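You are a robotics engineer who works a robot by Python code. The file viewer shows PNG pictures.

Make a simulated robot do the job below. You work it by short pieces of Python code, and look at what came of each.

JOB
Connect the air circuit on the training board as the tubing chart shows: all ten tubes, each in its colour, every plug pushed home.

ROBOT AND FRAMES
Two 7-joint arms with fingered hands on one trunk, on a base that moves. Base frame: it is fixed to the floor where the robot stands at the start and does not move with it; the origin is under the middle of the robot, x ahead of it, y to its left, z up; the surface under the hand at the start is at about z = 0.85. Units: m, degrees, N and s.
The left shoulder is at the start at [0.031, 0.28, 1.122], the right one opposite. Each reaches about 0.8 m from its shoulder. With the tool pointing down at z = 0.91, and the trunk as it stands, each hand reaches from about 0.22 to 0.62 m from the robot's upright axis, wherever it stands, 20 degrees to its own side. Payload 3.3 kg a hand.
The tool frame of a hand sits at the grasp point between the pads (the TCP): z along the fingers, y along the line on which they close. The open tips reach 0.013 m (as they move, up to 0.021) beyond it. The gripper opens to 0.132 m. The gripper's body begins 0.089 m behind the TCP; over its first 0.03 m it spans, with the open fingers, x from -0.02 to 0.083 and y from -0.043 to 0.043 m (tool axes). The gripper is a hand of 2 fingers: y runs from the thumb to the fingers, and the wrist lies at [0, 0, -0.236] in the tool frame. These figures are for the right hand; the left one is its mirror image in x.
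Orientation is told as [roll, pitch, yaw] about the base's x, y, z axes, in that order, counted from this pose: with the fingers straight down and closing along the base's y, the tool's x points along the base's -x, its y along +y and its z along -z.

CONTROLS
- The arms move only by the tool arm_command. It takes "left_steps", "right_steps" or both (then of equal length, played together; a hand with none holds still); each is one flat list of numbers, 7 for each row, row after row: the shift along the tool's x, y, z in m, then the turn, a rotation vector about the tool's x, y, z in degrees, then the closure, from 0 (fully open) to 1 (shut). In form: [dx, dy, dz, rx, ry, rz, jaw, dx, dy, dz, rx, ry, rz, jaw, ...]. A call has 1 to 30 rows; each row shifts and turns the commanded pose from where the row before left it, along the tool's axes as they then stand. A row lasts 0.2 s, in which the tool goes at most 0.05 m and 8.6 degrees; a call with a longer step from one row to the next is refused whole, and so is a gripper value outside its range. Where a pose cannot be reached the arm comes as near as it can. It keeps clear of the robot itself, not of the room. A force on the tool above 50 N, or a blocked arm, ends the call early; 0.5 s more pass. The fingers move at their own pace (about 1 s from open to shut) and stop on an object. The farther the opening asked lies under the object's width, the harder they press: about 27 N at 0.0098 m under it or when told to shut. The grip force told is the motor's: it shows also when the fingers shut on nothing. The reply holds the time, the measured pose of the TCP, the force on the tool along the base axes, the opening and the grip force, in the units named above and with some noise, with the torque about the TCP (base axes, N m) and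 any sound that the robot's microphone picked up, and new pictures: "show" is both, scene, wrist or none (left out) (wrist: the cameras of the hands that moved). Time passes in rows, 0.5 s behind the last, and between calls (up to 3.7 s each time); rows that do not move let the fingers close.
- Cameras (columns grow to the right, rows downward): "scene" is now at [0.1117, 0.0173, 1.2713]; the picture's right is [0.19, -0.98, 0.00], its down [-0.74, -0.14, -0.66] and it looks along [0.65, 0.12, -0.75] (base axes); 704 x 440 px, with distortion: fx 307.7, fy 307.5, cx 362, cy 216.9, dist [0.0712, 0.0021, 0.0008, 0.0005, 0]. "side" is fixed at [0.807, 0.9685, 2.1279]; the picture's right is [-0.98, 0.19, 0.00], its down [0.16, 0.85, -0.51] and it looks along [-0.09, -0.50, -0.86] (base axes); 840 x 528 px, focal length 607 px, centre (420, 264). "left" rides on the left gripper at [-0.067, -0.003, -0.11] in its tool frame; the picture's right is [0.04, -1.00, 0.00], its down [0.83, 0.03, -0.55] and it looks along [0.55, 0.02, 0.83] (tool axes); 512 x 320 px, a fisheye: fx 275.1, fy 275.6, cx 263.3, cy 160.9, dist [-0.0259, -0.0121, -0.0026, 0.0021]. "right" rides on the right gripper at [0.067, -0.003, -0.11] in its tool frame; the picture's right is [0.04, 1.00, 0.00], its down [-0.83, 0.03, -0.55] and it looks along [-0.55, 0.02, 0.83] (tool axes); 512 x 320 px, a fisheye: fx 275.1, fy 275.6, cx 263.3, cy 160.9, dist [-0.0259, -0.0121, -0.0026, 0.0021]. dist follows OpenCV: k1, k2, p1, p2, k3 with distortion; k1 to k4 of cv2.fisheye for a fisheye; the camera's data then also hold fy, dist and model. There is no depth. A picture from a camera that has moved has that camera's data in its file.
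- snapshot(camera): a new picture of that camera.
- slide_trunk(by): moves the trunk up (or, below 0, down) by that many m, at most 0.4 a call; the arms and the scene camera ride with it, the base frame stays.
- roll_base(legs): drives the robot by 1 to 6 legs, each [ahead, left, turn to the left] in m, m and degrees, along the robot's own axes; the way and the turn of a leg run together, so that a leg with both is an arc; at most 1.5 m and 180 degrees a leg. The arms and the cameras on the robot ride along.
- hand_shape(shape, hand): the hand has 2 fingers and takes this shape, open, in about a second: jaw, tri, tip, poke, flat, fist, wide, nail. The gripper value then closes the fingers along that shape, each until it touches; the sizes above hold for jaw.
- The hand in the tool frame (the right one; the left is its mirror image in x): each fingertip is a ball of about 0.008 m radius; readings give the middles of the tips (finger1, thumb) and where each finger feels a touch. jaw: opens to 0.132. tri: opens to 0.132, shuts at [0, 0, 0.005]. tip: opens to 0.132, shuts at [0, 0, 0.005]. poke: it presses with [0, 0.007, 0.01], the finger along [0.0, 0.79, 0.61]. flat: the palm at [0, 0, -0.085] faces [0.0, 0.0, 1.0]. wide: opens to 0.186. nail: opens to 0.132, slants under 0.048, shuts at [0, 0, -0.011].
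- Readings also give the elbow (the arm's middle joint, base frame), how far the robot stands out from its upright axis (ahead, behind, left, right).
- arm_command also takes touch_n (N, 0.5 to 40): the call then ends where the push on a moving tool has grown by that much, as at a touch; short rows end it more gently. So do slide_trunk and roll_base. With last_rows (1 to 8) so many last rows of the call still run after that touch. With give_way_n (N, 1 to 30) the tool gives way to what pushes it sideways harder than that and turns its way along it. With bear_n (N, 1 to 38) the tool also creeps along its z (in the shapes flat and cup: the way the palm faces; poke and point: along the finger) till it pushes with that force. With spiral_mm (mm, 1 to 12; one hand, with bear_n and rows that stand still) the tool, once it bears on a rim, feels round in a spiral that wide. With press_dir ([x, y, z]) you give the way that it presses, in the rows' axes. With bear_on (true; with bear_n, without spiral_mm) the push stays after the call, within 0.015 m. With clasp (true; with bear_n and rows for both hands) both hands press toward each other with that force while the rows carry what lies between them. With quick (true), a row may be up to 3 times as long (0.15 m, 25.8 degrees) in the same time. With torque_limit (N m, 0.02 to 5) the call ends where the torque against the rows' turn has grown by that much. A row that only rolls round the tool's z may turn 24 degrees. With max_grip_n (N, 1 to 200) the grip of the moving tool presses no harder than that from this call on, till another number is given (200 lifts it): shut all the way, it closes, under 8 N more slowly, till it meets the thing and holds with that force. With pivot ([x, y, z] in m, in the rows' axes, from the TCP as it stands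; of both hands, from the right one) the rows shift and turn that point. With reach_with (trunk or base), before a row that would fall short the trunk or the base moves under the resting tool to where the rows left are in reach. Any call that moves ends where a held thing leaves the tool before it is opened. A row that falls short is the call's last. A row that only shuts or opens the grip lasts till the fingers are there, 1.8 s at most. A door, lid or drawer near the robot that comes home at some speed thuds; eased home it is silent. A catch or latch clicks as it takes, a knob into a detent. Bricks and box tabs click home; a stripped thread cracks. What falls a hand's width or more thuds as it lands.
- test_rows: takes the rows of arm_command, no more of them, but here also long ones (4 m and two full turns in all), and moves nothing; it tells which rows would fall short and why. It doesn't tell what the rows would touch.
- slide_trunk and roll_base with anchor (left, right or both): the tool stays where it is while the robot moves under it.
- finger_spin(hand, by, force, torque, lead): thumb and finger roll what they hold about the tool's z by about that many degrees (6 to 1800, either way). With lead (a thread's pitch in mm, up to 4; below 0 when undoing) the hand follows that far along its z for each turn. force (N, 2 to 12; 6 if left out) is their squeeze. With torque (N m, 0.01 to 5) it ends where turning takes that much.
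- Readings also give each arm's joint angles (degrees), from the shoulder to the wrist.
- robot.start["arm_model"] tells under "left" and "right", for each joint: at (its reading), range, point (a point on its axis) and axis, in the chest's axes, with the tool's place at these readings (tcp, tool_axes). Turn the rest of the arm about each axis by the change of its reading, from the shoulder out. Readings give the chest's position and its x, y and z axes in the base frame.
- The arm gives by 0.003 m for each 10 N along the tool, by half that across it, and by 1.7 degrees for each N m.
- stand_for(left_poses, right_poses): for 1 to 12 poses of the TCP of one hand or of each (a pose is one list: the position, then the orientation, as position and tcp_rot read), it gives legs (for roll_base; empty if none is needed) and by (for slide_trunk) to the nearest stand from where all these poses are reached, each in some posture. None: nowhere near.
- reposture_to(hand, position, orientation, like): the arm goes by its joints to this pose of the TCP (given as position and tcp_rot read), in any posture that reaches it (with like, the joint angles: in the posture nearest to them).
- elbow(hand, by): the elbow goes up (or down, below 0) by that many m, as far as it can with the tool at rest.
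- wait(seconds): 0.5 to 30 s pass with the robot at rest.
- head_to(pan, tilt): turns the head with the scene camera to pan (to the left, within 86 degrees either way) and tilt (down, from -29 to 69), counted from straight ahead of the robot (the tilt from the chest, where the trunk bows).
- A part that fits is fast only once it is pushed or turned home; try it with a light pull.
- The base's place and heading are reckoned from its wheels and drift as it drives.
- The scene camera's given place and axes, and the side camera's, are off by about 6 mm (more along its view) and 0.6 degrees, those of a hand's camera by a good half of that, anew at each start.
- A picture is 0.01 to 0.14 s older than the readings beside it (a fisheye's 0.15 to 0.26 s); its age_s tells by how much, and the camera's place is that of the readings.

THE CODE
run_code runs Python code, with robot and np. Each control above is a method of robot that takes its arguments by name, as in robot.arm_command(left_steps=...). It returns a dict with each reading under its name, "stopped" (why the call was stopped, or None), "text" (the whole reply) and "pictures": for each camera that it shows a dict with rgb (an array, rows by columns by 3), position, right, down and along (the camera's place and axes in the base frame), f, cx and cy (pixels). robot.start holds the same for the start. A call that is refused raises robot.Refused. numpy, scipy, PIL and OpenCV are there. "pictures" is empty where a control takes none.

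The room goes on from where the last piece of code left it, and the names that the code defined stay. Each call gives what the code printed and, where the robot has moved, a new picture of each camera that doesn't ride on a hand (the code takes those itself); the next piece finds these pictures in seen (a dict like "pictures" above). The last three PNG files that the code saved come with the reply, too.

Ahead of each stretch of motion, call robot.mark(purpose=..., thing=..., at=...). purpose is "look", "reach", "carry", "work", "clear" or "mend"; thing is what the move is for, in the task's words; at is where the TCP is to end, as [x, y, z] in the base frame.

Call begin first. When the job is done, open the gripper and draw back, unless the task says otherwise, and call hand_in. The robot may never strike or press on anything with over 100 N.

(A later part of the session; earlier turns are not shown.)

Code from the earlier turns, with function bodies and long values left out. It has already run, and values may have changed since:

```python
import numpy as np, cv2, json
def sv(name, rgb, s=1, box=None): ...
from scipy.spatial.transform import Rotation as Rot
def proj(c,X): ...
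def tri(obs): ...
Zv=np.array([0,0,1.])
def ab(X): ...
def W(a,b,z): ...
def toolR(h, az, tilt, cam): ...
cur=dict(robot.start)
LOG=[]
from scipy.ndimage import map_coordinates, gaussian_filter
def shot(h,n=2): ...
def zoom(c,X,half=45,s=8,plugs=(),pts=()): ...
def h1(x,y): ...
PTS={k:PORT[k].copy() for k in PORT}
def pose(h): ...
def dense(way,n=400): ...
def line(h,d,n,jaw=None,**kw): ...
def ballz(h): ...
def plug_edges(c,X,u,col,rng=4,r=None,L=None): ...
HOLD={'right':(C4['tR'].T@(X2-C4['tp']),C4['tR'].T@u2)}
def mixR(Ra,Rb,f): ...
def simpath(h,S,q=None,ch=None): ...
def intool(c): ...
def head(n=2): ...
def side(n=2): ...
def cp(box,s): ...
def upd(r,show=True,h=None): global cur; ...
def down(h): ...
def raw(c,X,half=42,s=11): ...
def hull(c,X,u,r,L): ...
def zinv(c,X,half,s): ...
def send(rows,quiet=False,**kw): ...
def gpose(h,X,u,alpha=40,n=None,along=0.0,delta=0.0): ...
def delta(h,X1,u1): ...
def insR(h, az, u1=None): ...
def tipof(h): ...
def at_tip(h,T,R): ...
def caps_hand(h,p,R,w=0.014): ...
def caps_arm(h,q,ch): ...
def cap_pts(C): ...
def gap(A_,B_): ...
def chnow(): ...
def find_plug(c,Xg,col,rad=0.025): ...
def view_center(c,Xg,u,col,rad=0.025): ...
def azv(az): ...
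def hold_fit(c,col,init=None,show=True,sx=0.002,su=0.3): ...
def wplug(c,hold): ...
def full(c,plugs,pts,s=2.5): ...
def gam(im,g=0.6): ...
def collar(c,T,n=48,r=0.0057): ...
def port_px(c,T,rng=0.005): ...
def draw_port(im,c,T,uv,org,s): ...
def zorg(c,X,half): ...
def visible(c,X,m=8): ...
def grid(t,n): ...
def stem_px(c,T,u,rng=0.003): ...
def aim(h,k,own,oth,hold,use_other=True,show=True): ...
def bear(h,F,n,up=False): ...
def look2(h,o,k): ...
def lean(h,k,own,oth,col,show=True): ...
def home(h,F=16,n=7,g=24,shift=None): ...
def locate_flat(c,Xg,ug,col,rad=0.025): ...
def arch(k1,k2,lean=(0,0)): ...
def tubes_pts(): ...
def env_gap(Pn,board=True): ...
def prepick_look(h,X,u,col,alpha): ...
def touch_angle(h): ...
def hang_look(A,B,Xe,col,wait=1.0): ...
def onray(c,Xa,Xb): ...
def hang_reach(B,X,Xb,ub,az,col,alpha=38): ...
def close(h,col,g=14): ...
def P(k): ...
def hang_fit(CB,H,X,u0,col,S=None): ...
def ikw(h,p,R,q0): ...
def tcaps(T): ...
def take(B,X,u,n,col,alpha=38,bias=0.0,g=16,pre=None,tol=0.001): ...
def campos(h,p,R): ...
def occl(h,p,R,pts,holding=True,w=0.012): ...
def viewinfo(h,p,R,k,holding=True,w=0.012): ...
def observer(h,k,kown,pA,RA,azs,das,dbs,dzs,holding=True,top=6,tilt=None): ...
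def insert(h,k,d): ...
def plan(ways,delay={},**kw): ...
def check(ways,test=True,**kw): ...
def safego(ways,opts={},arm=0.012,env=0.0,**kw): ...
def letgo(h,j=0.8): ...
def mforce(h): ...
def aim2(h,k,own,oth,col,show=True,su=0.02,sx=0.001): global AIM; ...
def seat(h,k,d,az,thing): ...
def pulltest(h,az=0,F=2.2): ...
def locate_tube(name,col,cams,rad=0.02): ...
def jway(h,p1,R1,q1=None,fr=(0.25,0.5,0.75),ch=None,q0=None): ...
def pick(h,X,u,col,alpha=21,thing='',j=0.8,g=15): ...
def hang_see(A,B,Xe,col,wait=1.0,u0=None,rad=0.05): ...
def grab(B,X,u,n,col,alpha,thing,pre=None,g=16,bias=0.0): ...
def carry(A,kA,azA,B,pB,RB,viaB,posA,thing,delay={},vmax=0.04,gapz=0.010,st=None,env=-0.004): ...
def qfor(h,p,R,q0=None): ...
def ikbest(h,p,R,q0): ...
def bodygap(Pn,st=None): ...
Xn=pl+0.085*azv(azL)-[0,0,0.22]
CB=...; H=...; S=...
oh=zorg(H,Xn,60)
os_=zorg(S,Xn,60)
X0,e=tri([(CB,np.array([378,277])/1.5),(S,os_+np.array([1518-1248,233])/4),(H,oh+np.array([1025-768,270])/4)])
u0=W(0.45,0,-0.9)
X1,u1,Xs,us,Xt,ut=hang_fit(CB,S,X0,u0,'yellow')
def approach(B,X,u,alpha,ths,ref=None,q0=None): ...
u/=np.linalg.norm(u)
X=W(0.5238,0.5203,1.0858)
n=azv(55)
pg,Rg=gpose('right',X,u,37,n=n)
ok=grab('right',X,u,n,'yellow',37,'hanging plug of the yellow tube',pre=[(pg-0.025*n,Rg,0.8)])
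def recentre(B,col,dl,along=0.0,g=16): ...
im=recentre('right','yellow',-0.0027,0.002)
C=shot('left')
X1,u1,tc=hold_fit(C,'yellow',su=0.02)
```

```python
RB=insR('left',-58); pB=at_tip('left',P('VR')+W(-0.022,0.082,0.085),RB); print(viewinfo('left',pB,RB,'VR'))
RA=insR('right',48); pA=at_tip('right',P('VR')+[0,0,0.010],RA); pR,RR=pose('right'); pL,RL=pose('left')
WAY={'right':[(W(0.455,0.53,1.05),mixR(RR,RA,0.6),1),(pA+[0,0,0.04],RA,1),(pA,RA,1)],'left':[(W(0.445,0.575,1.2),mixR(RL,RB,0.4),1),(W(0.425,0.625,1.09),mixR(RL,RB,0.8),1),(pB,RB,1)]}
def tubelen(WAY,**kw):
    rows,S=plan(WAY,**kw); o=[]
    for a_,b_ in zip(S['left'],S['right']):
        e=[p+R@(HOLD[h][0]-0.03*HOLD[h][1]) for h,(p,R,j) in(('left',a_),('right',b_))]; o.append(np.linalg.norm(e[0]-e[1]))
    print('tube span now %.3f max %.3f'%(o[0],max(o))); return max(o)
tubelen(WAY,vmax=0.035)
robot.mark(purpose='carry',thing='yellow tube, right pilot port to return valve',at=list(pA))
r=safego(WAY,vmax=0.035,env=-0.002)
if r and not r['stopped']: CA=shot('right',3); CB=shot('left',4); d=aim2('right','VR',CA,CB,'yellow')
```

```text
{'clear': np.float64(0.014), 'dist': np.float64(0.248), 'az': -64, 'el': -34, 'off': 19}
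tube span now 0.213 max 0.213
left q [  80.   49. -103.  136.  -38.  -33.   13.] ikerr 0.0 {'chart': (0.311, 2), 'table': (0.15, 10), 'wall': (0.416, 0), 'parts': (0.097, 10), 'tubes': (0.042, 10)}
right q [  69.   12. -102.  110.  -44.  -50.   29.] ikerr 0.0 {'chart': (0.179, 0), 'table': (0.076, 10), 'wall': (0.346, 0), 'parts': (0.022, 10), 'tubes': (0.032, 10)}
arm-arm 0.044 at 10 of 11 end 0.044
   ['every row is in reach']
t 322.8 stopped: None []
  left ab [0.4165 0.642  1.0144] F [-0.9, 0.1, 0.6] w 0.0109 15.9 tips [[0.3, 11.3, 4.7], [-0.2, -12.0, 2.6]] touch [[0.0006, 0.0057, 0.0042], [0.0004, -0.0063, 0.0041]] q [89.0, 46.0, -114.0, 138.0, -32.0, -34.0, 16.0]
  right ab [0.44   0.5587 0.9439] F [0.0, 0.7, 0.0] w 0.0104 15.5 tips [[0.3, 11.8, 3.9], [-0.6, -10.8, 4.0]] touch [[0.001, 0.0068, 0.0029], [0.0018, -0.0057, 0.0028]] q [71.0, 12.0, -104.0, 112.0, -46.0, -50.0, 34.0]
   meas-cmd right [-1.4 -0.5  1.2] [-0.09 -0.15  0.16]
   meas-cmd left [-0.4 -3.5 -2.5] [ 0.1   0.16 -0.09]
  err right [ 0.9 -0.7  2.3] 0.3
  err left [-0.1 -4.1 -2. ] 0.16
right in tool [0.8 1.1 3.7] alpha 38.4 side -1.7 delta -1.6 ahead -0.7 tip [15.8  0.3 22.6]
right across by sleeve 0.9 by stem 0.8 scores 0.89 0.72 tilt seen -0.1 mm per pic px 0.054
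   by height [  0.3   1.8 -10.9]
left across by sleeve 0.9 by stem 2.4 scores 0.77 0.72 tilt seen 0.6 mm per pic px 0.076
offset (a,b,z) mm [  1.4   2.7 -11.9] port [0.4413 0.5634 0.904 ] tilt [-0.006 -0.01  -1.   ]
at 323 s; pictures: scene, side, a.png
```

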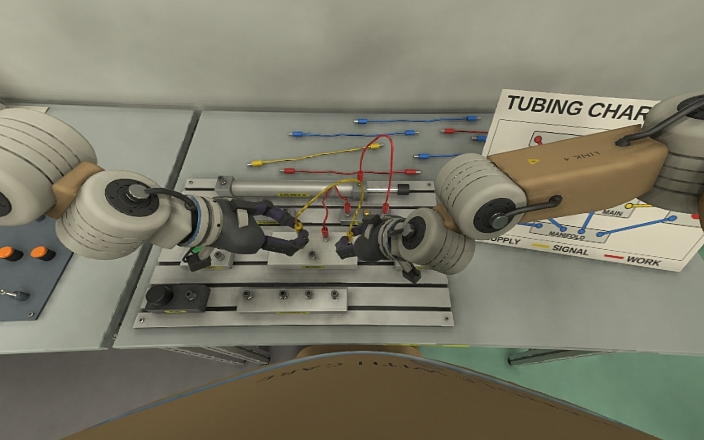

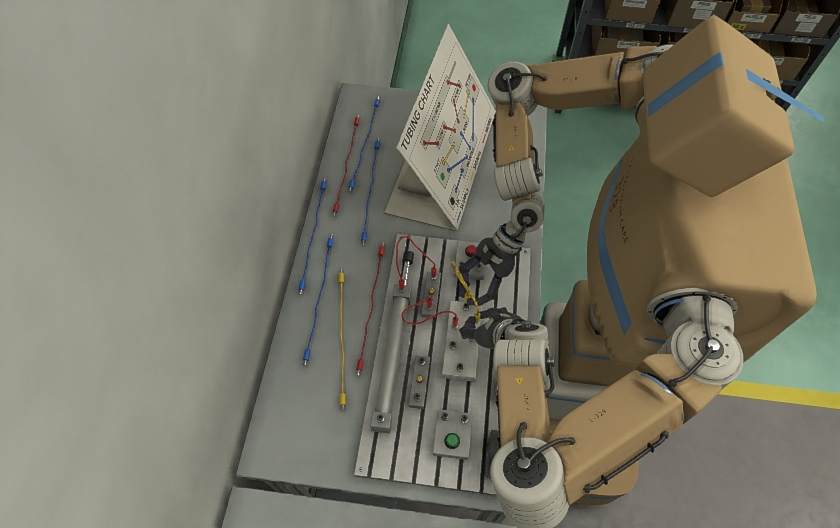

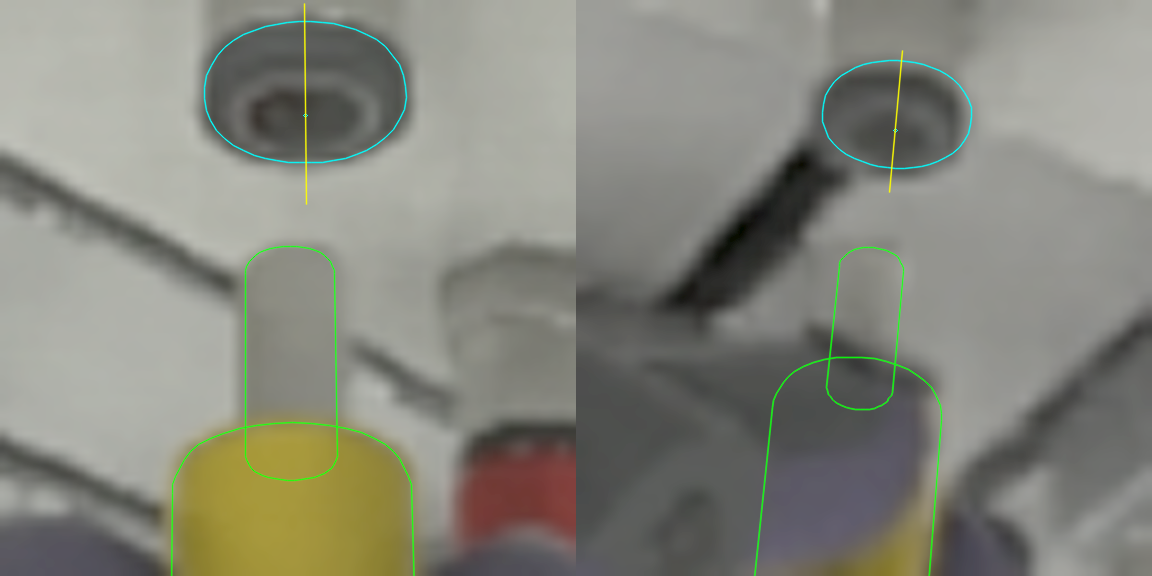

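```python
def dfrom(o1,o2,dz): return np.r_[np.linalg.solve(AIM[0],np.array([o1,o2])/1000),dz/1000]
d=dfrom(0.85,1.3,-11.2); print(ab(d)*1000)
ok=seat('right','VR',d,48,'yellow plug into the right pilot port'); print(ok)
def flush(h,k): return gam(zoom(shot(h,3),P(k)+[0,0,0.006],30,7))
sv('a.png',flush('right','VR'))
```

```text
[  0.5411   1.8931 -11.2   ]
t 325.1 stopped: stopped in row 8 (right hand): the force on the tool changed by as much as was asked; the commanded pose now lies on the row's line, as far along as the tool got []
  right ab [0.4403 0.56   0.9259] F [0.7, 0.3, 0.6] w 0.0105 15.8 tips [[0.3, 11.8, 3.9], [-0.6, -10.8, 4.0]] touch [[0.0006, 0.0069, 0.0028], [0.0009, -0.0058, 0.0025]] q [69.0, 12.0, -106.0, 110.0, -40.0, -50.0, 28.0]
depth 6.1
t 327.2 stopped: None ['heard: snap']
  right ab [0.4399 0.5615 0.9169] F [0.5, -2.8, 17.1] w 0.0116 26.0 tips [[0.3, 11.8, 3.9], [-0.4, -10.5, 3.3]] touch [[0.0015, 0.0075, 0.0034], [0.0016, -0.005, 0.0035]] q [68.0, 13.0, -107.0, 108.0, -36.0, -50.0, 25.0]
sank 8.8
snap True
pull [-0.2 -0.  -1.5] [ 1.3  2.7 -1.5] rose 3.1
HOLDS
True
at 330 s; pictures: scene, side, a.png
```

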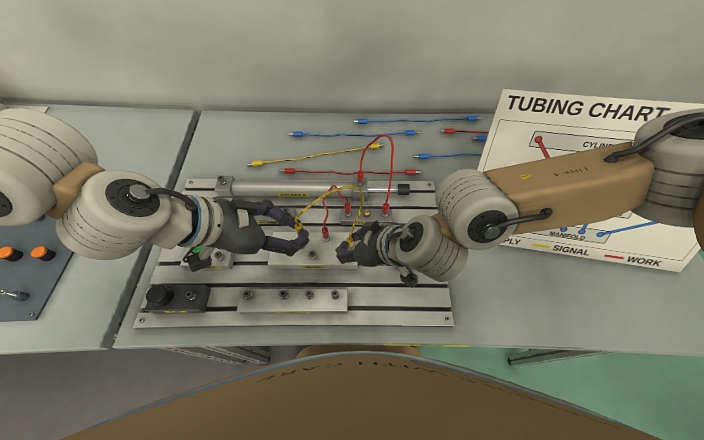

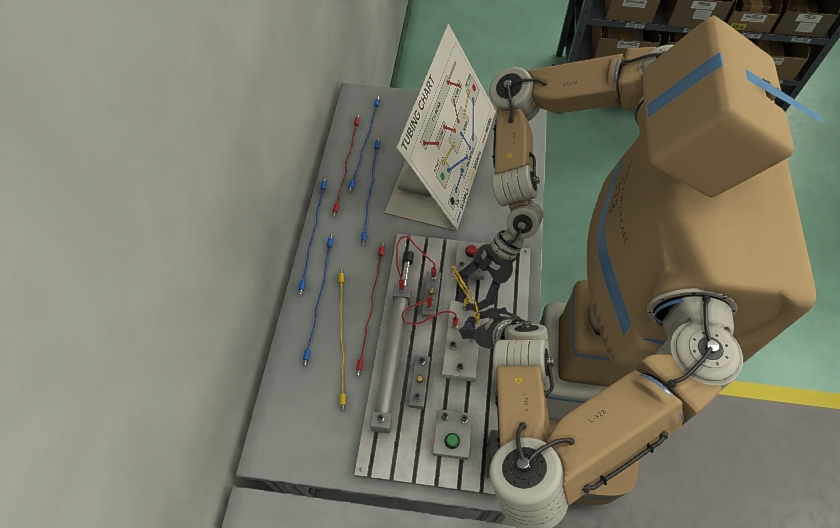

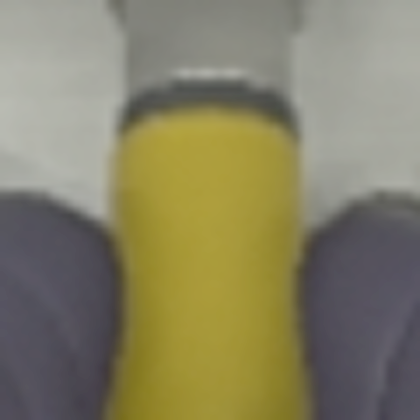

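```python
h='right'; z0=pose(h)[0][2]; robot.mark(purpose='work',thing='light pull on the yellow plug at the right pilot port',at=list(pose(h)[0])); ims=[]
def band(c,k):
    # height of the dark collar band above the sleeve, px
    T=P(k); im=zoom(c,T,12,10).astype(float); return im
for i in range(6):
    p,R=pose(h); Fm=mforce(h); r=send({h:np.array([list(R.T@(np.array([0,0,0.0013])+0.0002*np.r_[Fm[:2],0]))+[0,0,0,1.0]]+[[0,0,0,0,0,0,1.0]]*3)},quiet=True); F=mforce(h); print(F,cur[h+'_contact_force'],round((pose(h)[0][2]-z0)*1000,1),r.get('heard'))
    ims.append(gam(zoom(shot(h,1),P('VR')+[0,0,0.002],15,8)))
    if F[2]<-9 or pose(h)[0][2]-z0>0.0035: break
sv('a.png',np.hstack(ims))
```

```text
[ 1.39  0.89 -4.03] [0.4, 0.4, -3.3] -1.2 None
[-0.12 -0.42 -3.98] [0.1, 0.0, -4.2] 1.1 None
[ 0.12 -0.71 -3.98] [0.0, -0.3, -4.9] 2.8 None
[ 0.76 -1.54  0.02] [0.8, -1.2, -0.1] 5.5 None
at 334 s; pictures: scene, side, a.png
```

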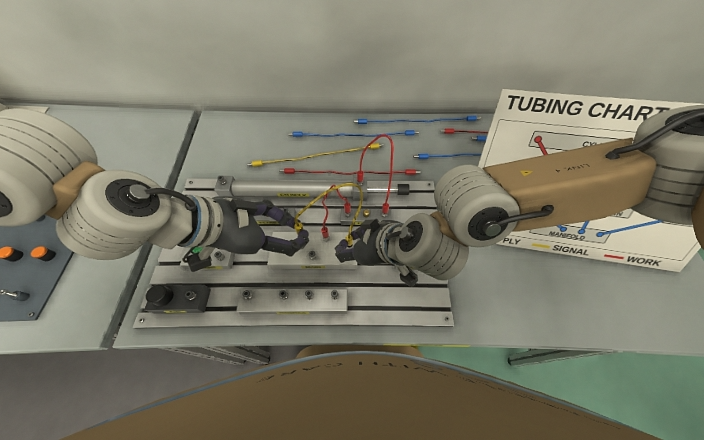

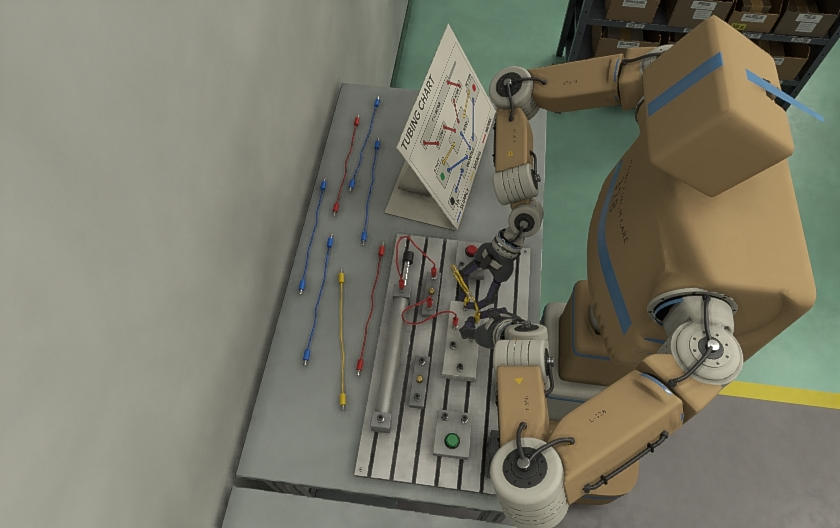

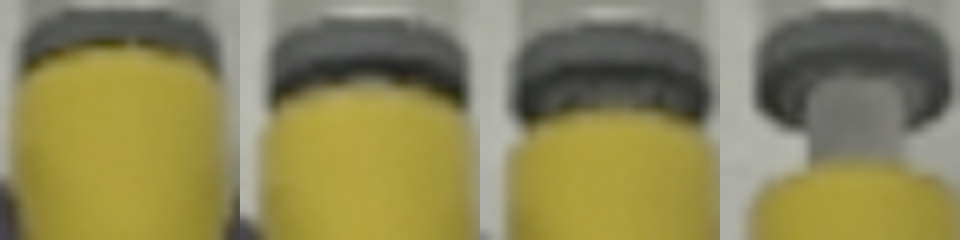

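```python
for L in LOG:
    if 'left_fingertips' not in L: continue
    for h in('left','right'):
        F=np.array(L.get(h+'_mean force') or L[h+'_contact_force']); Fe=np.array(L[h+'_contact_force'])
        if Fe[2]<-3.2 and L['time']>70:
            rot=L[h+'_tcp_rot']; Rr=Rot.from_euler('xyz',rot,degrees=True).as_matrix()@np.diag([-1,1,-1]); f=Rr[:,2].copy(); f[2]=0; f/=np.linalg.norm(f); l=np.cross(Zv,f); T=np.array(L[h+'_torque'])
            print(L['time'],h[0],'z %.1f'%(L[h+'_position'][2]*1000),'Fz mean %.1f end %.1f'%(F[2],Fe[2]),'fwd %.1f left %.1f'%(F@f,F@l),'end fwd %.1f left %.1f'%(Fe@f,Fe@l),'M about left %.2f about fwd %.2f about z %.2f'%(T@l,T@f,T[2]),'grip',L[h+'_finger_force'])
fr=[L['left_torque']+L['right_torque'] for L in LOG if 'left_torque' in L and np.linalg.norm(L['left_contact_force'])<1.2 and np.linalg.norm(L['right_contact_force'])<1.2]; print(np.std(fr,0).round(3),np.mean(fr,0).round(3))
```

```text
76.4 l z 939.1 Fz mean -1.1 end -4.2 fwd -0.5 left -0.0 end fwd -0.5 left 0.7 M about left 0.02 about fwd -0.00 about z 0.00 grip 24.2
88.2 r z 913.8 Fz mean -3.0 end -6.9 fwd 1.9 left -0.3 end fwd 1.9 left -0.3 M about left -0.01 about fwd -0.02 about z 0.03 grip 26.3
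101.9 l z 937.6 Fz mean -3.9 end -5.3 fwd -1.0 left 0.8 end fwd -0.8 left 1.1 M about left 0.01 about fwd 0.02 about z 0.00 grip 26.2
103.3 l z 944.1 Fz mean -5.4 end -4.2 fwd -1.1 left 1.6 end fwd -0.9 left 1.2 M about left 0.00 about fwd 0.04 about z 0.00 grip 26.3
111.3 l z 935.9 Fz mean -5.3 end -5.9 fwd 4.2 left -0.5 end fwd 3.9 left -1.6 M about left -0.00 about fwd 0.01 about z 0.02 grip 25.8
113.0 l z 937.0 Fz mean -7.0 end -7.2 fwd 0.5 left -0.0 end fwd 1.7 left 1.3 M about left 0.02 about fwd 0.01 about z -0.01 grip 25.7
211.6 r z 911.1 Fz mean -5.4 end -4.7 fwd 4.5 left 1.8 end fwd 4.5 left 1.2 M about left 0.01 about fwd 0.03 about z 0.03 grip 25.8
212.8 r z 911.6 Fz mean -7.3 end -7.3 fwd 5.1 left 1.9 end fwd 4.3 left 0.7 M about left 0.05 about fwd -0.01 about z -0.07 grip 25.8
237.6 l z 918.6 Fz mean -3.0 end -3.7 fwd -2.0 left 1.7 end fwd -2.3 left 1.4 M about left 0.03 about fwd 0.02 about z -0.01 grip 27.5
238.3 l z 920.9 Fz mean -4.1 end -4.2 fwd -1.9 left 2.4 end fwd -1.5 left 1.8 M about left 0.03 about fwd 0.04 about z -0.03 grip 26.9
239.0 l z 921.9 Fz mean -4.3 end -4.8 fwd -1.8 left 1.9 end fwd -3.1 left 2.0 M about left 0.03 about fwd 0.02 about z -0.01 grip 26.9
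247.3 l z 923.1 Fz mean -3.5 end -4.4 fwd 1.8 left 2.0 end fwd 1.2 left 2.5 M about left -0.02 about fwd 0.06 about z 0.00 grip 25.7
255.0 l z 920.4 Fz mean -4.6 end -5.3 fwd 4.5 left -0.5 end fwd 4.9 left -0.4 M about left -0.03 about fwd -0.03 about z -0.01 grip 27.0
256.3 l z 923.3 Fz mean -5.4 end -5.2 fwd 4.8 left -0.7 end fwd 4.9 left -0.3 M about left -0.02 about fwd -0.02 about z 0.04 grip 26.9
270.6 l z 919.8 Fz mean -1.0 end -5.1 fwd 1.8 left 0.3 end fwd 1.1 left 0.5 M about left 0.01 about fwd 0.01 about z 0.02 grip 26.2
271.6 l z 919.2 Fz mean -4.0 end -4.4 fwd 0.2 left 0.2 end fwd 0.4 left -0.3 M about left -0.00 about fwd 0.01 about z 0.00 grip 26.1
279.9 l z 919.6 Fz mean -2.4 end -4.0 fwd 0.8 left -2.2 end fwd 1.3 left -2.0 M about left -0.02 about fwd -0.02 about z 0.00 grip 25.9
330.5 r z 921.4 Fz mean -4.0 end -3.3 fwd 1.6 left 0.1 end fwd 0.5 left 0.1 M about left -0.00 about fwd -0.04 about z 0.01 grip 25.9
331.5 r z 921.5 Fz mean -4.0 end -4.2 fwd -0.3 left -0.3 end fwd 0.1 left -0.0 M about left -0.03 about fwd -0.01 about z 0.00 grip 25.9
332.4 r z 922.9 Fz mean -4.0 end -4.9 fwd -0.3 left -0.7 end fwd -0.1 left -0.3 M about left 0.00 about fwd 0.00 about z 0.01 grip 26.1
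[0.023 0.02  0.02  0.021 0.019 0.025] [ 0.001  0.001 -0.002  0.004 -0.001  0.001]
at 334 s; pictures: none, as the robot has not moved
```

```python
robot.mark(purpose='mend',thing='yellow plug freed by the pull',at=list(pose(h)[0]+[0,0,0.011]))
r=line(h,np.array([0,0,0.011]),2)
CA=shot('right',3); CB=shot('left',4); d=aim2('right','VR',CA,CB,'yellow')
```

```text
t 334.4 stopped: None ['heard: pop']
  right ab [0.4391 0.5619 0.9409] F [0.5, 0.3, -0.6] w 0.0108 26.5 tips [[-0.3, 11.3, 3.6], [0.1, -11.1, 3.7]] touch [[0.0003, 0.0075, 0.003], [0.0006, -0.0052, 0.0031]] q [70.0, 12.0, -103.0, 112.0, -45.0, -50.0, 32.0]
   meas-cmd right [-0.3 -0.1 -5.4] [-0.25  0.19  0.48]
right in tool [1.2 0.6 3.1] alpha 38.4 side -0.9 delta -2.2 ahead -0.9 tip [16.1  0.2 22. ]
right across by sleeve -0.9 by stem -1.0 scores 0.89 0.72 tilt seen 1.0 mm per pic px 0.054
   by height [ 1.1 -0.2 -7.2]
left across by sleeve 1.7 by stem 2.8 scores 0.81 0.81 tilt seen -0.5 mm per pic px 0.076
offset (a,b,z) mm [ 2.5  1.3 -8.5] port [0.4414 0.5641 0.9036] tilt [-0.021  0.003 -1.   ]
at 335 s; pictures: scene, side, a.png
```

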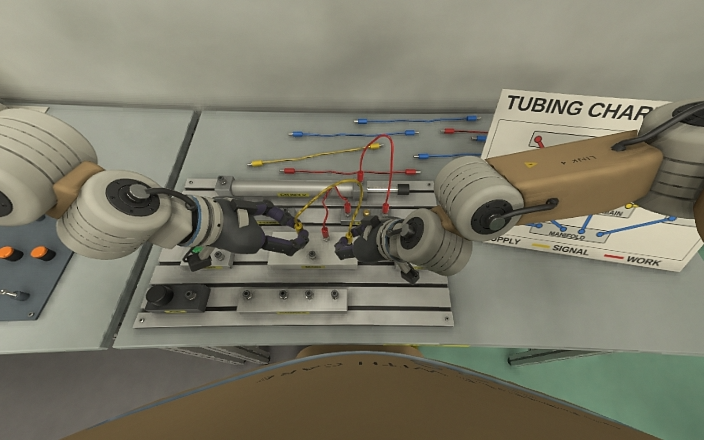

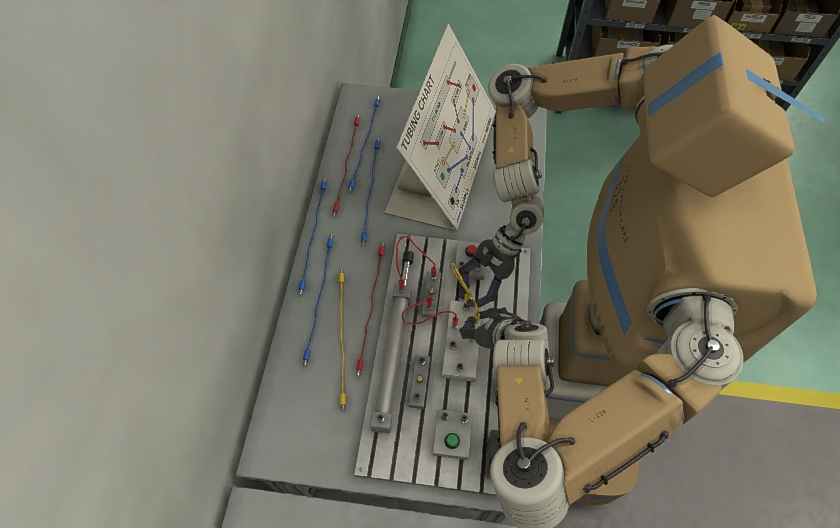

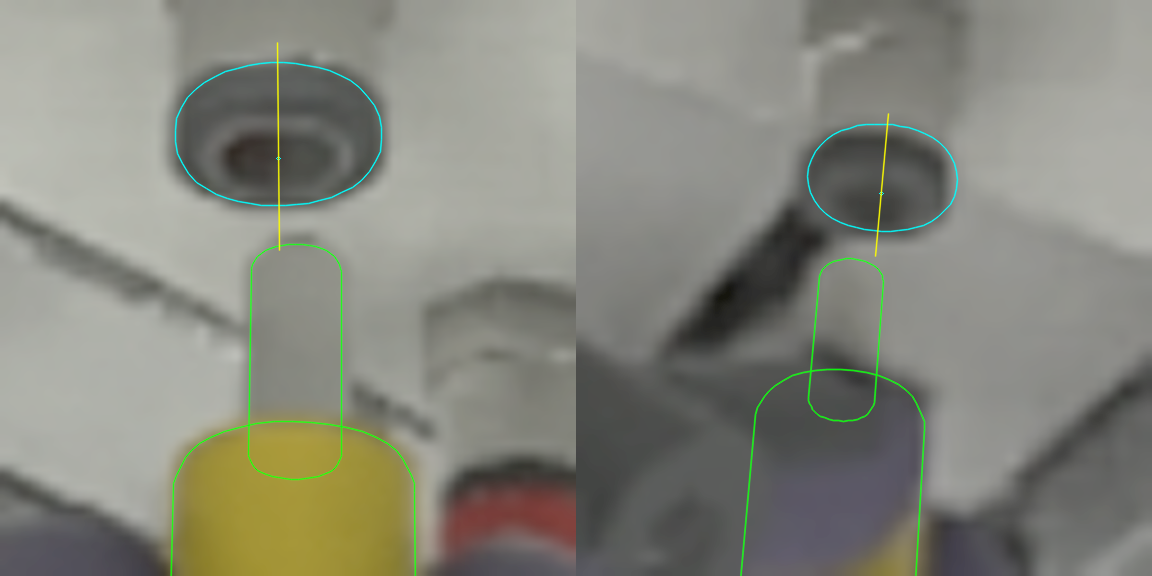

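```python
d=dfrom(-0.95,1.9,-8)
def pulltest(h,az=0,F=2.0):
    Fv=np.array(cur[h+'_contact_force']); z0=pose(h)[0][2]
    def step(d,n):
        p,R=pose(h); r=send({h:np.array([list(R.T@d/n)+[0,0,0,1.0]]*n+[[0,0,0,0,0,0,1.0]]*2)},quiet=True); return r,(np.array(cur[h+'_contact_force'])+mforce(h))/2
    r,Fm=step(np.array([0,0,0.00053*max(Fv[2],0)+0.0012])+0.0002*np.r_[Fv[:2],0],2); seq=[Fm[2]]
    for i in range(4):
        if Fm[2]<-1.1: break
        r,Fm=step(np.array([0,0,min(0.003,0.0011+max(Fm[2],0)/2000)]),1); seq.append(Fm[2])
    rose=pose(h)[0][2]-z0; print('pull',np.round(seq,1),Fm.round(1),'rose %.1f'%(rose*1000)); ok='pop' not in r['text'] and rose<0.0045 and Fm[2]<-1.0; print('HOLDS' if ok else 'UNSURE'); return ok
ok=seat('right','VR',d,48,'yellow plug into the right pilot port'); print(ok)
sv('a.png',flush('right','VR'))
RB=insR('left',-52); pB=at_tip('left',P('Rf')+[0,0,0.012],RB)
for pos,az,tilt in[((0.395,0.385,0.99),35,38),((0.40,0.375,0.98),45,38),((0.39,0.39,1.0),30,33),((0.41,0.37,0.99),50,35)]:
    Ro=toolR('right',az-18,tilt,'low'); br=ikbest('right',W(*pos),Ro,np.array(cur['right_joint angles'])); print(pos,az,viewinfo('right',W(*pos),Ro,'Rf',False,0.022),br and (round(br[1]),br[2].round()),round(gap(cap_pts(caps_hand('left',pB,RB)),cap_pts(caps_hand('right',W(*pos),Ro,0.022))),3))
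```

```text
t 336.8 stopped: stopped in row 9 (right hand): the force on the tool changed by as much as was asked; the commanded pose now lies on the row's line, as far along as the tool got []
  right ab [0.4403 0.5619 0.9278] F [-1.1, 0.0, 0.0] w 0.0111 26.1 tips [[-0.1, 10.6, 3.4], [0.1, -11.1, 3.7]] touch [[0.0004, 0.0059, 0.0033], [0.0003, -0.0061, 0.0027]] q [69.0, 12.0, -104.0, 109.0, -41.0, -50.0, 28.0]
depth 4.7
t 338.8 stopped: None ['heard: snap']
  right ab [0.4414 0.5615 0.9182] F [0.3, -1.4, 12.8] w 0.0123 25.8 tips [[-0.1, 10.6, 3.4], [0.3, -11.3, 2.5]] touch [[0.0001, 0.0066, 0.002], [0.001, -0.0063, 0.0028]] q [68.0, 13.0, -106.0, 108.0, -36.0, -50.0, 24.0]
sank 9.7
snap True
pull [-1.  -4.2] [-1.5  1.4 -4.2] rose 4.6
UNSURE
False
(0.395, 0.385, 0.99) 35 {'clear': np.float64(0.007), 'dist': np.float64(0.248), 'az': 41, 'el': -30, 'off': 13} None 0.019
(0.4, 0.375, 0.98) 45 {'clear': np.float64(0.007), 'dist': np.float64(0.247), 'az': 49, 'el': -27, 'off': 11} (3, array([ 44.,  55., -69., 141., -54., -47.,   9.])) 0.025
(0.39, 0.39, 1.0) 30 {'clear': np.float64(0.007), 'dist': np.float64(0.255), 'az': 36, 'el': -34, 'off': 13} None 0.023
(0.41, 0.37, 0.99) 50 {'clear': np.float64(0.006), 'dist': np.float64(0.251), 'az': 55, 'el': -31, 'off': 11} (5, array([ 57.,  55., -77., 139., -57., -37.,  13.])) 0.032
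at 341 s; pictures: scene, side, a.png
```

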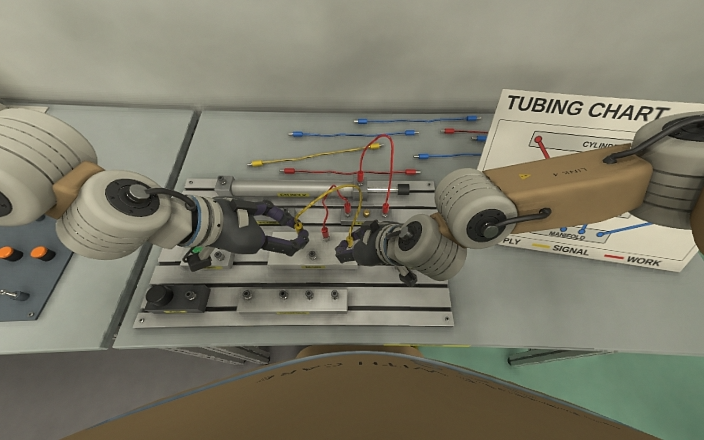

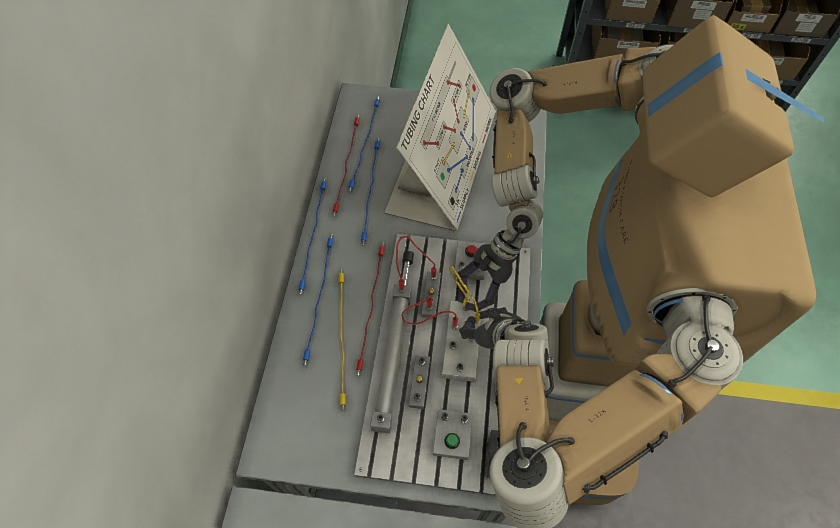

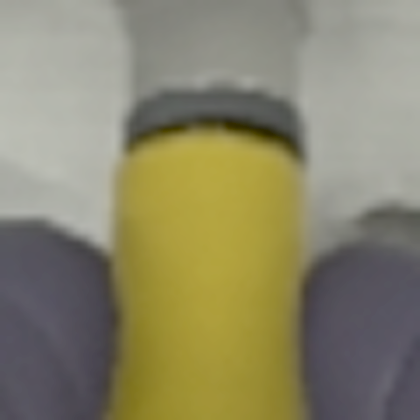

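```python
def pulltest(h,az=0,F=1.6):
    Fv=np.array(cur[h+'_contact_force']); z0=pose(h)[0][2]; p,R=pose(h)
    d=np.array([0,0,0.00053*max(Fv[2],0)])+0.0002*np.r_[Fv[:2],0]
    r=send({h:np.array([list(R.T@d/2)+[0,0,0,1.0]]*2+[[0,0,0,0,0,0,1.0]]*3)},quiet=True); F0=(cur[h+'_contact_force'][2]+mforce(h)[2])/2; held=F0<-1.2
    if not held:
        p,R=pose(h); st=([max(F0-1,0)/2500] if F0>1.5 else [])+[0.0003]*16
        r=send({h:np.array([list(R.T@np.array([0,0,s]))+[0,0,0,1.0] for s in st])},quiet=True,touch_n=max(0.8,F0+F)); held=bool(r['stopped'])
    rose=pose(h)[0][2]-z0; print('pull from %.1f'%F0,'end',cur[h+'_contact_force'],'stopped',r['stopped'] and r['stopped'][:18],'rose %.1f'%(rose*1000)); ok='pop' not in r['text'] and rose<0.005 and held; print('HOLDS' if ok else 'UNSURE'); return ok
robot.mark(purpose='mend',thing='yellow plug loosened by the pull',at=list(pose(h)[0]+[0,0,0.016]))
r=line(h,np.array([0.0005,0.0008,0.015]),3)
CA=shot('right',3); CB=shot('left',4); d=aim2('right','VR',CA,CB,'yellow',show=False)
d[:2]*=0.8
if np.linalg.norm(d[:2])<0.004: ok=seat('right','VR',d,48,'yellow plug into the right pilot port'); print(ok)
sv('a.png',flush('right','VR'))
```

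```text
t 342.6 stopped: None ['heard: pop']
  right ab [0.4405 0.5618 0.9359] F [-0.4, 0.3, 0.4] w 0.0121 26.0 tips [[-0.2, 10.3, 2.9], [0.3, -11.3, 2.5]] touch [[0.0009, 0.0072, 0.0037], [0.0011, -0.006, 0.0033]] q [69.0, 12.0, -103.0, 110.0, -44.0, -50.0, 30.0]
   meas-cmd right [-1.3 -1.9 -5.4] [-0.02  0.32 -0.01]
right in tool [1.6 0.5 2.1] alpha 38.3 side -0.1 delta -3.2 ahead -1.5 tip [16.5  0.4 21. ]
right across by sleeve -0.5 by stem -0.5 scores 0.88 0.77 tilt seen 1.8 mm per pic px 0.054
   by height [ 0.5 -0.2 -4. ]
left across by sleeve 0.8 by stem 2.3 scores 0.85 0.82 tilt seen -1.3 mm per pic px 0.077
offset (a,b,z) mm [ 1.9  1.4 -5.3] port [0.4409 0.5631 0.9036] tilt [-0.031  0.011 -0.999]
t 344.4 stopped: stopped in row 6 (right hand): the force on the tool changed by as much as was asked; the commanded pose now lies on the row's line, as far along as the tool got []
  right ab [0.442  0.5619 0.932 ] F [0.2, -0.3, 1.7] w 0.0121 26.0 tips [[-0.2, 10.3, 2.9], [0.3, -11.3, 2.5]] touch [[0.0008, 0.0059, 0.0031], [0.0014, -0.0065, 0.004]] q [69.0, 12.0, -103.0, 110.0, -42.0, -50.0, 28.0]
depth 0.2
False
at 344 s; pictures: scene, side, a.png
```

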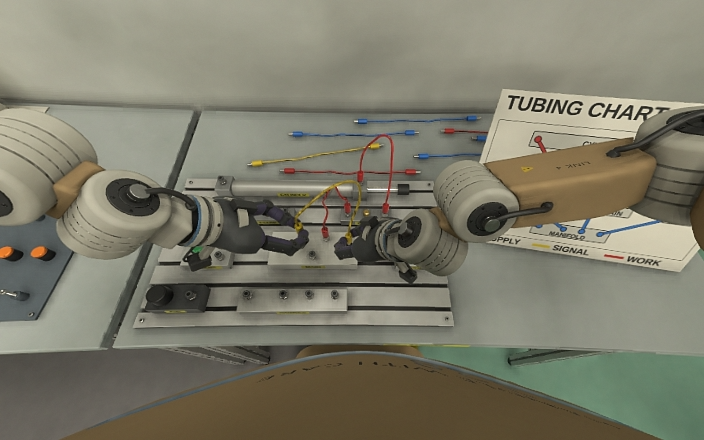

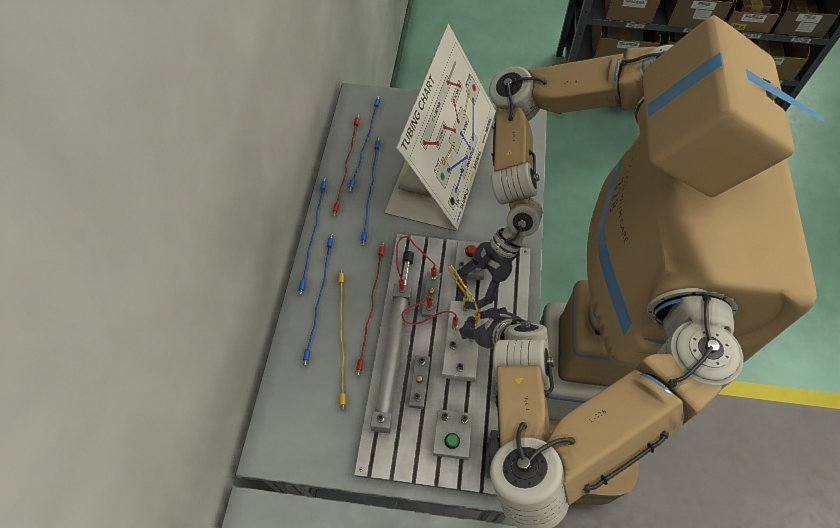

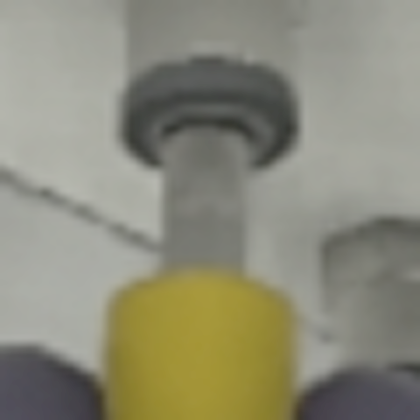

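```python
def stem_px(c,T,u,rng=0.003,r0=0.0029):
    port_px(c,T,0.0) if '_lg' not in c else None
    g=c['_lg']; v=T-c['position']; sc=c['f']/np.linalg.norm(v); side_=np.cross(u,v); side_/=np.linalg.norm(side_)
    ls=np.linspace(0.0015,0.0075,12); E=[]
    for sg in(-1,1):
        p=proj(c,T-np.outer(ls,u)+sg*r0*side_); q=proj(c,T-np.outer(ls,u)+sg*(r0+0.001)*side_); nr=q-p; nr/=np.linalg.norm(nr,axis=1)[:,None]; E.append((p,nr))
    lat=E[1][1].mean(0); lat/=np.linalg.norm(lat); ts=np.arange(-max(2,rng*sc),max(2,rng*sc)+.01,0.1); tot=0
    for p,nr in E:
        q=p[None]+ts[:,None,None]*lat; vv=[map_coordinates(g,[(q+k*nr)[...,1],(q+k*nr)[...,0]],order=1,mode='nearest') for k in(-0.7,0.7)]
        tot=tot+np.sqrt(np.abs(np.tanh((vv[1]-vv[0])/0.2)).mean(1)+1e-3)
    w=np.maximum(tot-(tot.max()-0.03),0)*(np.abs(ts-ts[tot.argmax()])<1); return proj(c,T)[0]+lat*(w@ts)/w.sum(),tot.max()/2
d=-0.0011*azv(48)+[0,0,-0.0003]
p,R=pose(h); send({h:np.array([list(R.T@np.array([0,0,0.001]))+[0,0,0,1.0]])},quiet=True); d[2]=-0.0008
ok=seat('right','VR',d,48,'yellow plug into the right pilot port'); print(ok)
sv('a.png',flush('right','VR'))
```

```text
t 347.0 stopped: stopped in row 7 (right hand): the force on the tool changed by as much as was asked; the commanded pose now lies on the row's line, as far along as the tool got []
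  right ab [0.4405 0.5618 0.9264] F [-1.6, -0.7, -0.3] w 0.0109 26.3 tips [[-0.4, 10.9, 4.0], [0.3, -11.3, 2.5]] touch [[0.0005, 0.0067, 0.0031], [0.0006, -0.006, 0.0024]] q [68.0, 12.0, -104.0, 109.0, -41.0, -50.0, 27.0]
depth 5.0
t 348.8 stopped: None []
  right ab [0.4419 0.5627 0.9211] F [-1.5, -2.8, 17.7] w 0.0112 26.2 tips [[-0.4, 10.9, 4.0], [0.3, -11.3, 2.5]] touch [[0.0007, 0.0065, 0.0027], [0.0004, -0.0057, 0.0026]] q [67.0, 13.0, -104.0, 108.0, -38.0, -50.0, 24.0]
sank 3.9
snap False
False
at 349 s; pictures: scene, side, a.png
```

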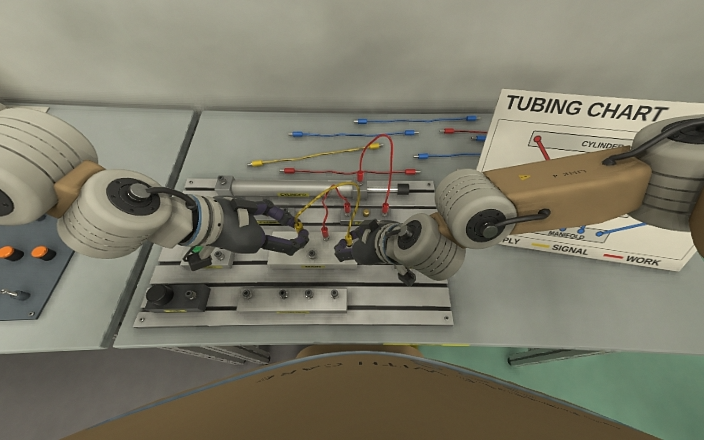

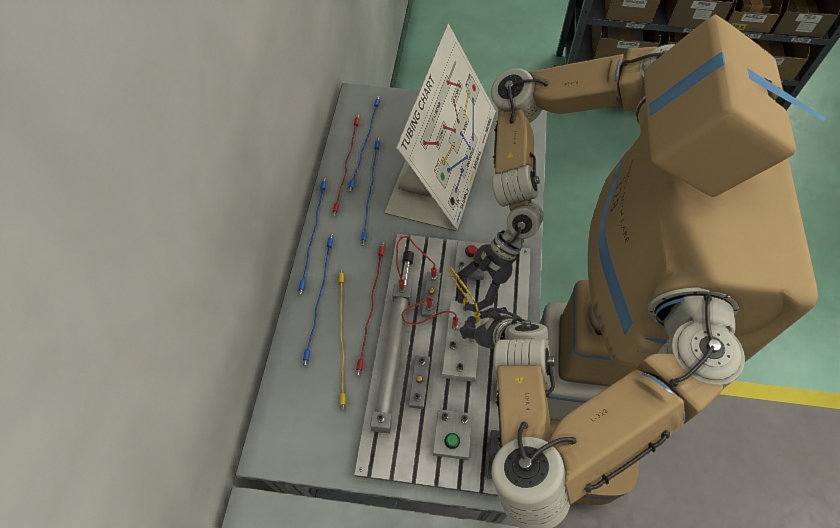

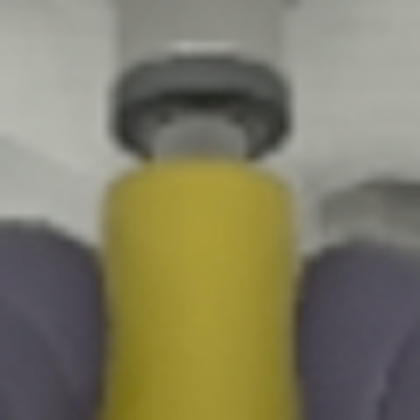

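```python
def press_on(h,az):
    Fs=np.r_[(mforce(h)+np.array(cur[h+'_contact_force']))[:2]/2,0]; sh=Fs*0.0007; nrm=np.linalg.norm(sh)
    sh=sh*min(1,0.003/nrm) if nrm>0.0007 else -0.0015*azv(az)
    return home(h,17,6,26,sh)
def seat(h,k,d,az,thing):
    robot.mark(purpose='work',thing=thing,at=list(pose(h)[0]+d+[0,0,-0.013]))
    dep=insert(h,k,d); ok=False
    if dep>0.0025:
        Fs=np.r_[cur[h+'_contact_force'][:2],0]
        ok=home(h,17,8,26,-0.0016*azv(az)+0.0003*Fs)
        if not ok: ok=press_on(h,az)
        print('snap',ok)
        if ok: ok=pulltest(h,az)
    return ok
ok=press_on('right',48)
if ok: ok=pulltest('right')
sv('a.png',flush('right','VR'))
```

```text
t 350.5 stopped: None ['heard: snap']
  right ab [0.4411 0.5623 0.9177] F [0.2, -0.3, 13.6] w 0.0111 25.8 tips [[-0.4, 10.9, 4.0], [0.3, -11.3, 2.5]] touch [[0.0014, 0.0061, 0.0028], [0.0012, -0.0062, 0.003]] q [67.0, 13.0, -105.0, 108.0, -36.0, -50.0, 23.0]
sank 2.4
pull from -0.0 end [0.0, 0.8, 0.5] stopped stopped in row 13  rose -0.7
HOLDS
at 355 s; pictures: scene, side, a.png
```

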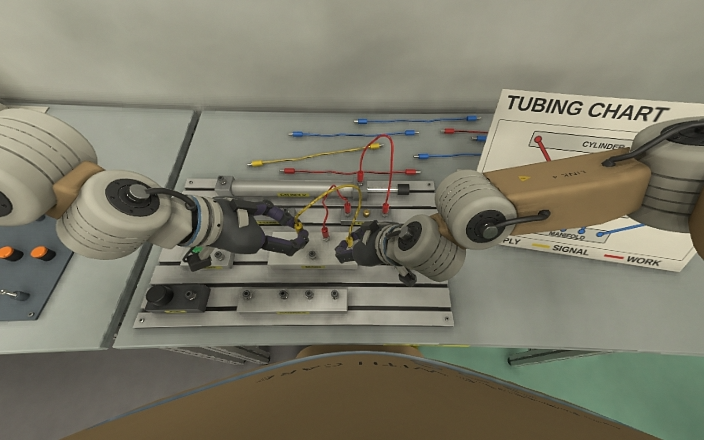

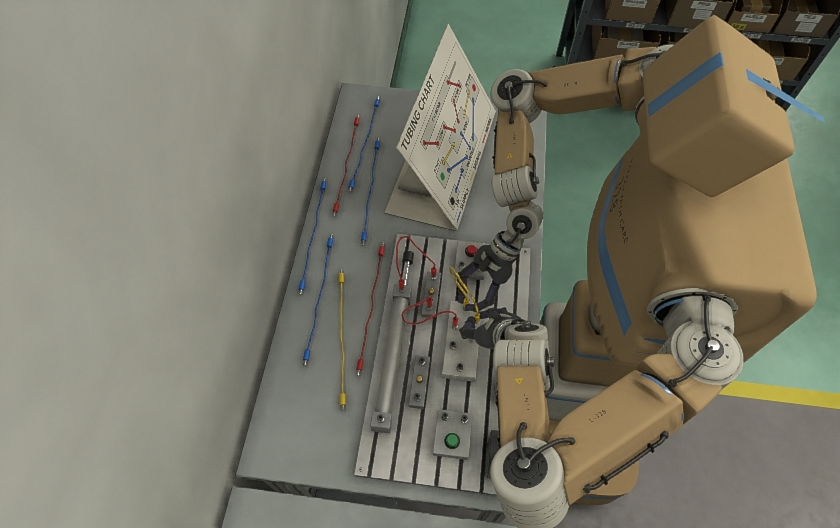

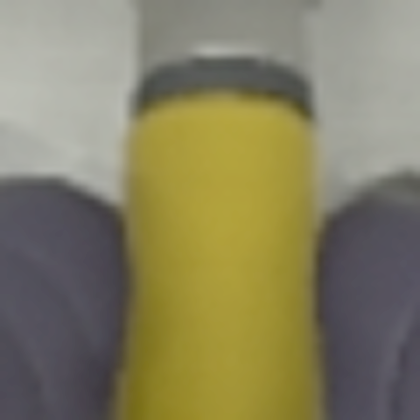

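```python
CA=shot('right',6); CB=shot('left',6)
sv('a.png',np.hstack([gam(zoom(CA,P('VR')+[0,0,0.002],16,16)),gam(zoom(CA,P('VB')+[0,0,0.002],16,16)),gam(zoom(CB,P('VR')+[0,0,0.002],16,16))]))
X,u=wplug(CA,hold_fit(CA,'yellow',su=0.02)[:2]); pu,s=port_px(CA,P('VR')+[0,0,0.001],0.002); print(ab(X),ab(u),pu,s)
```

```text
right in tool [2.  0.6 2.7] alpha 37.9 side -1.2 delta -3.1 ahead -0.8 tip [16.8  0.1 21.7]
[0.4402 0.5632 0.9149] [-0.013   0.0022 -0.9999] [264.5054 123.011 ] 0.48076054
at 355 s; pictures: a.png
```

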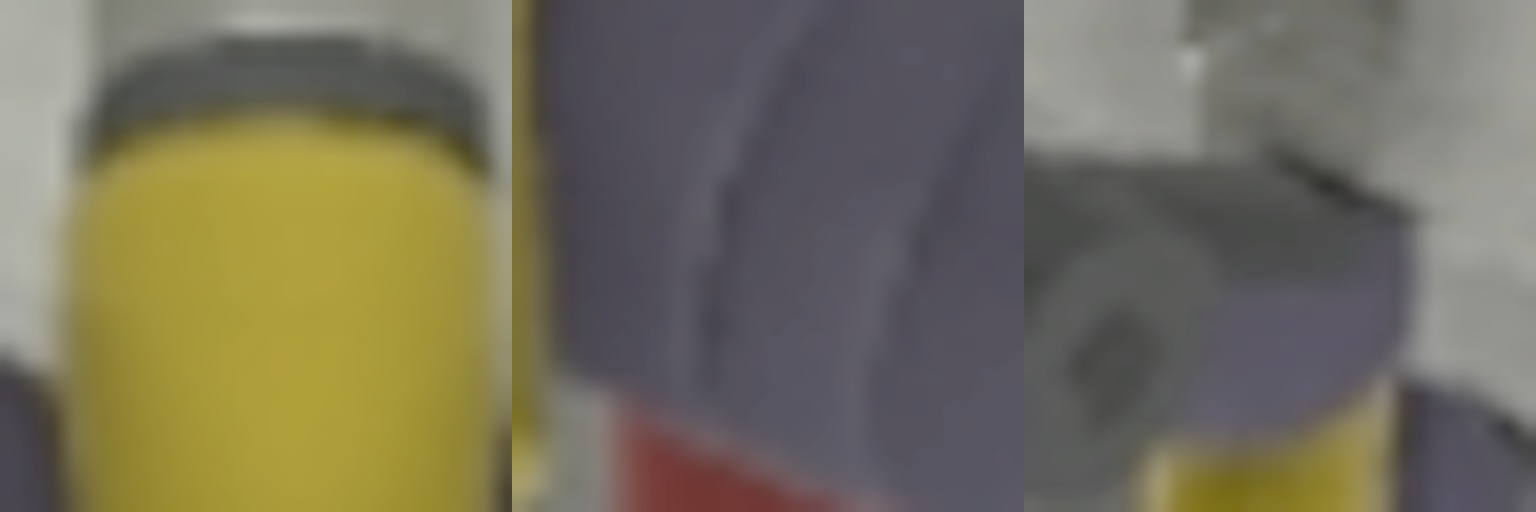

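```python
PTS['VR']=W(0.4407,0.563,0.9025)
po=W(0.418,0.368,0.985); Ro=toolR('right',52-18,32,'low'); print(viewinfo('right',po,Ro,'Rf',False,0.022))
robot.mark(purpose='clear',thing='yellow plug at the right pilot port',at=list(po))
letgo('right'); pR,RR=pose('right'); pL,RL=pose('left')
RB=insR('left',-52); pB=at_tip('left',P('Rf')+[0,0,0.012],RB)
WAY={'right':[(pR-0.035*azv(48)+[0,0,0.015],RR,0.8),(W(0.41,0.46,0.985),mixR(RR,Ro,0.6),0.8),(po,Ro,0.8)],'left':[(W(0.395,0.575,1.045),mixR(RL,RB,0.5),1),(W(0.43,0.49,1.02),RB,1),(pB+[0,0,0.035],RB,1),(pB,RB,1)]}
robot.mark(purpose='carry',thing='yellow tube, plug for the return valve',at=list(pB))
r=safego(WAY,vmax=0.035,delay={'left':4},env=-0.002)
if r and not r['stopped']: CA=shot('left',3); CB=shot('right',4); d=aim2('left','Rf',CA,CB,'yellow')
```

```text
{'clear': np.float64(0.002), 'dist': np.float64(0.247), 'az': 58, 'el': -32, 'off': 10}
left q [  69.    5. -102.   98.  -37.  -43.   20.] ikerr 0.0 {'chart': (0.125, 14), 'table': (0.07, 14), 'wall': (0.391, 12), 'parts': (0.023, 14), 'tubes': (0.029, 14)}
right q [ 70.  54. -89. 136. -55. -32.  15.] ikerr 0.0 {'chart': (0.089, 8), 'table': (0.056, 0), 'wall': (0.414, 0), 'parts': (0.007, 0), 'tubes': (0.037, 0)}
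arm-arm 0.027 at 12 of 15 end 0.032
   ['every row is in reach']
t 360.3 stopped: None []
  left ab [0.4612 0.4573 0.9357] F [0.4, 0.1, -0.9] w 0.0108 15.7 tips [[-0.3, 10.5, 4.1], [-1.0, -12.6, 3.9]] touch [[0.0001, 0.0058, 0.0045], [0.0004, -0.0074, 0.0038]] q [83.0, -0.0, -120.0, 100.0, -28.0, -39.0, 36.0]
  right ab [0.4148 0.3657 0.9845] F [0.0, 0.1, 0.3] w 0.0243 0.1 tips [[0.1, 21.2, 6.7], [0.5, -20.7, 5.1]] touch None q [76.0, 54.0, -97.0, 137.0, -50.0, -33.0, 15.0]
   meas-cmd right [-2.9 -1.4  0.4] [0.21 0.03 0.01]
   meas-cmd left [ 0.4 -0.1 -2.1] [ 0.21  0.25 -0.29]
  err right [-2.8 -1.   0.2] 0.23
  err left [1.2 3.4 1. ] 0.23
left in tool [ 0.1 -1.   3.4] alpha 40.3 side -1.7 delta -1.1 ahead -1.4 tip [-15.5  -1.7  21.7]
left across by sleeve -3.1 by stem -3.1 scores 0.61 0.91 tilt seen -0.8 mm per pic px 0.059
   by height [ -0.8  -4.3 -11.3]
right across by sleeve 1.9 by stem 1.0 scores 0.87 0.86 tilt seen -0.6 mm per pic px 0.074
offset (a,b,z) mm [-2.4 -2.  -9.6] port [0.4598 0.455  0.9005] tilt [-0.019  0.001 -1.   ]
at 360 s; pictures: scene, side, a.png
```

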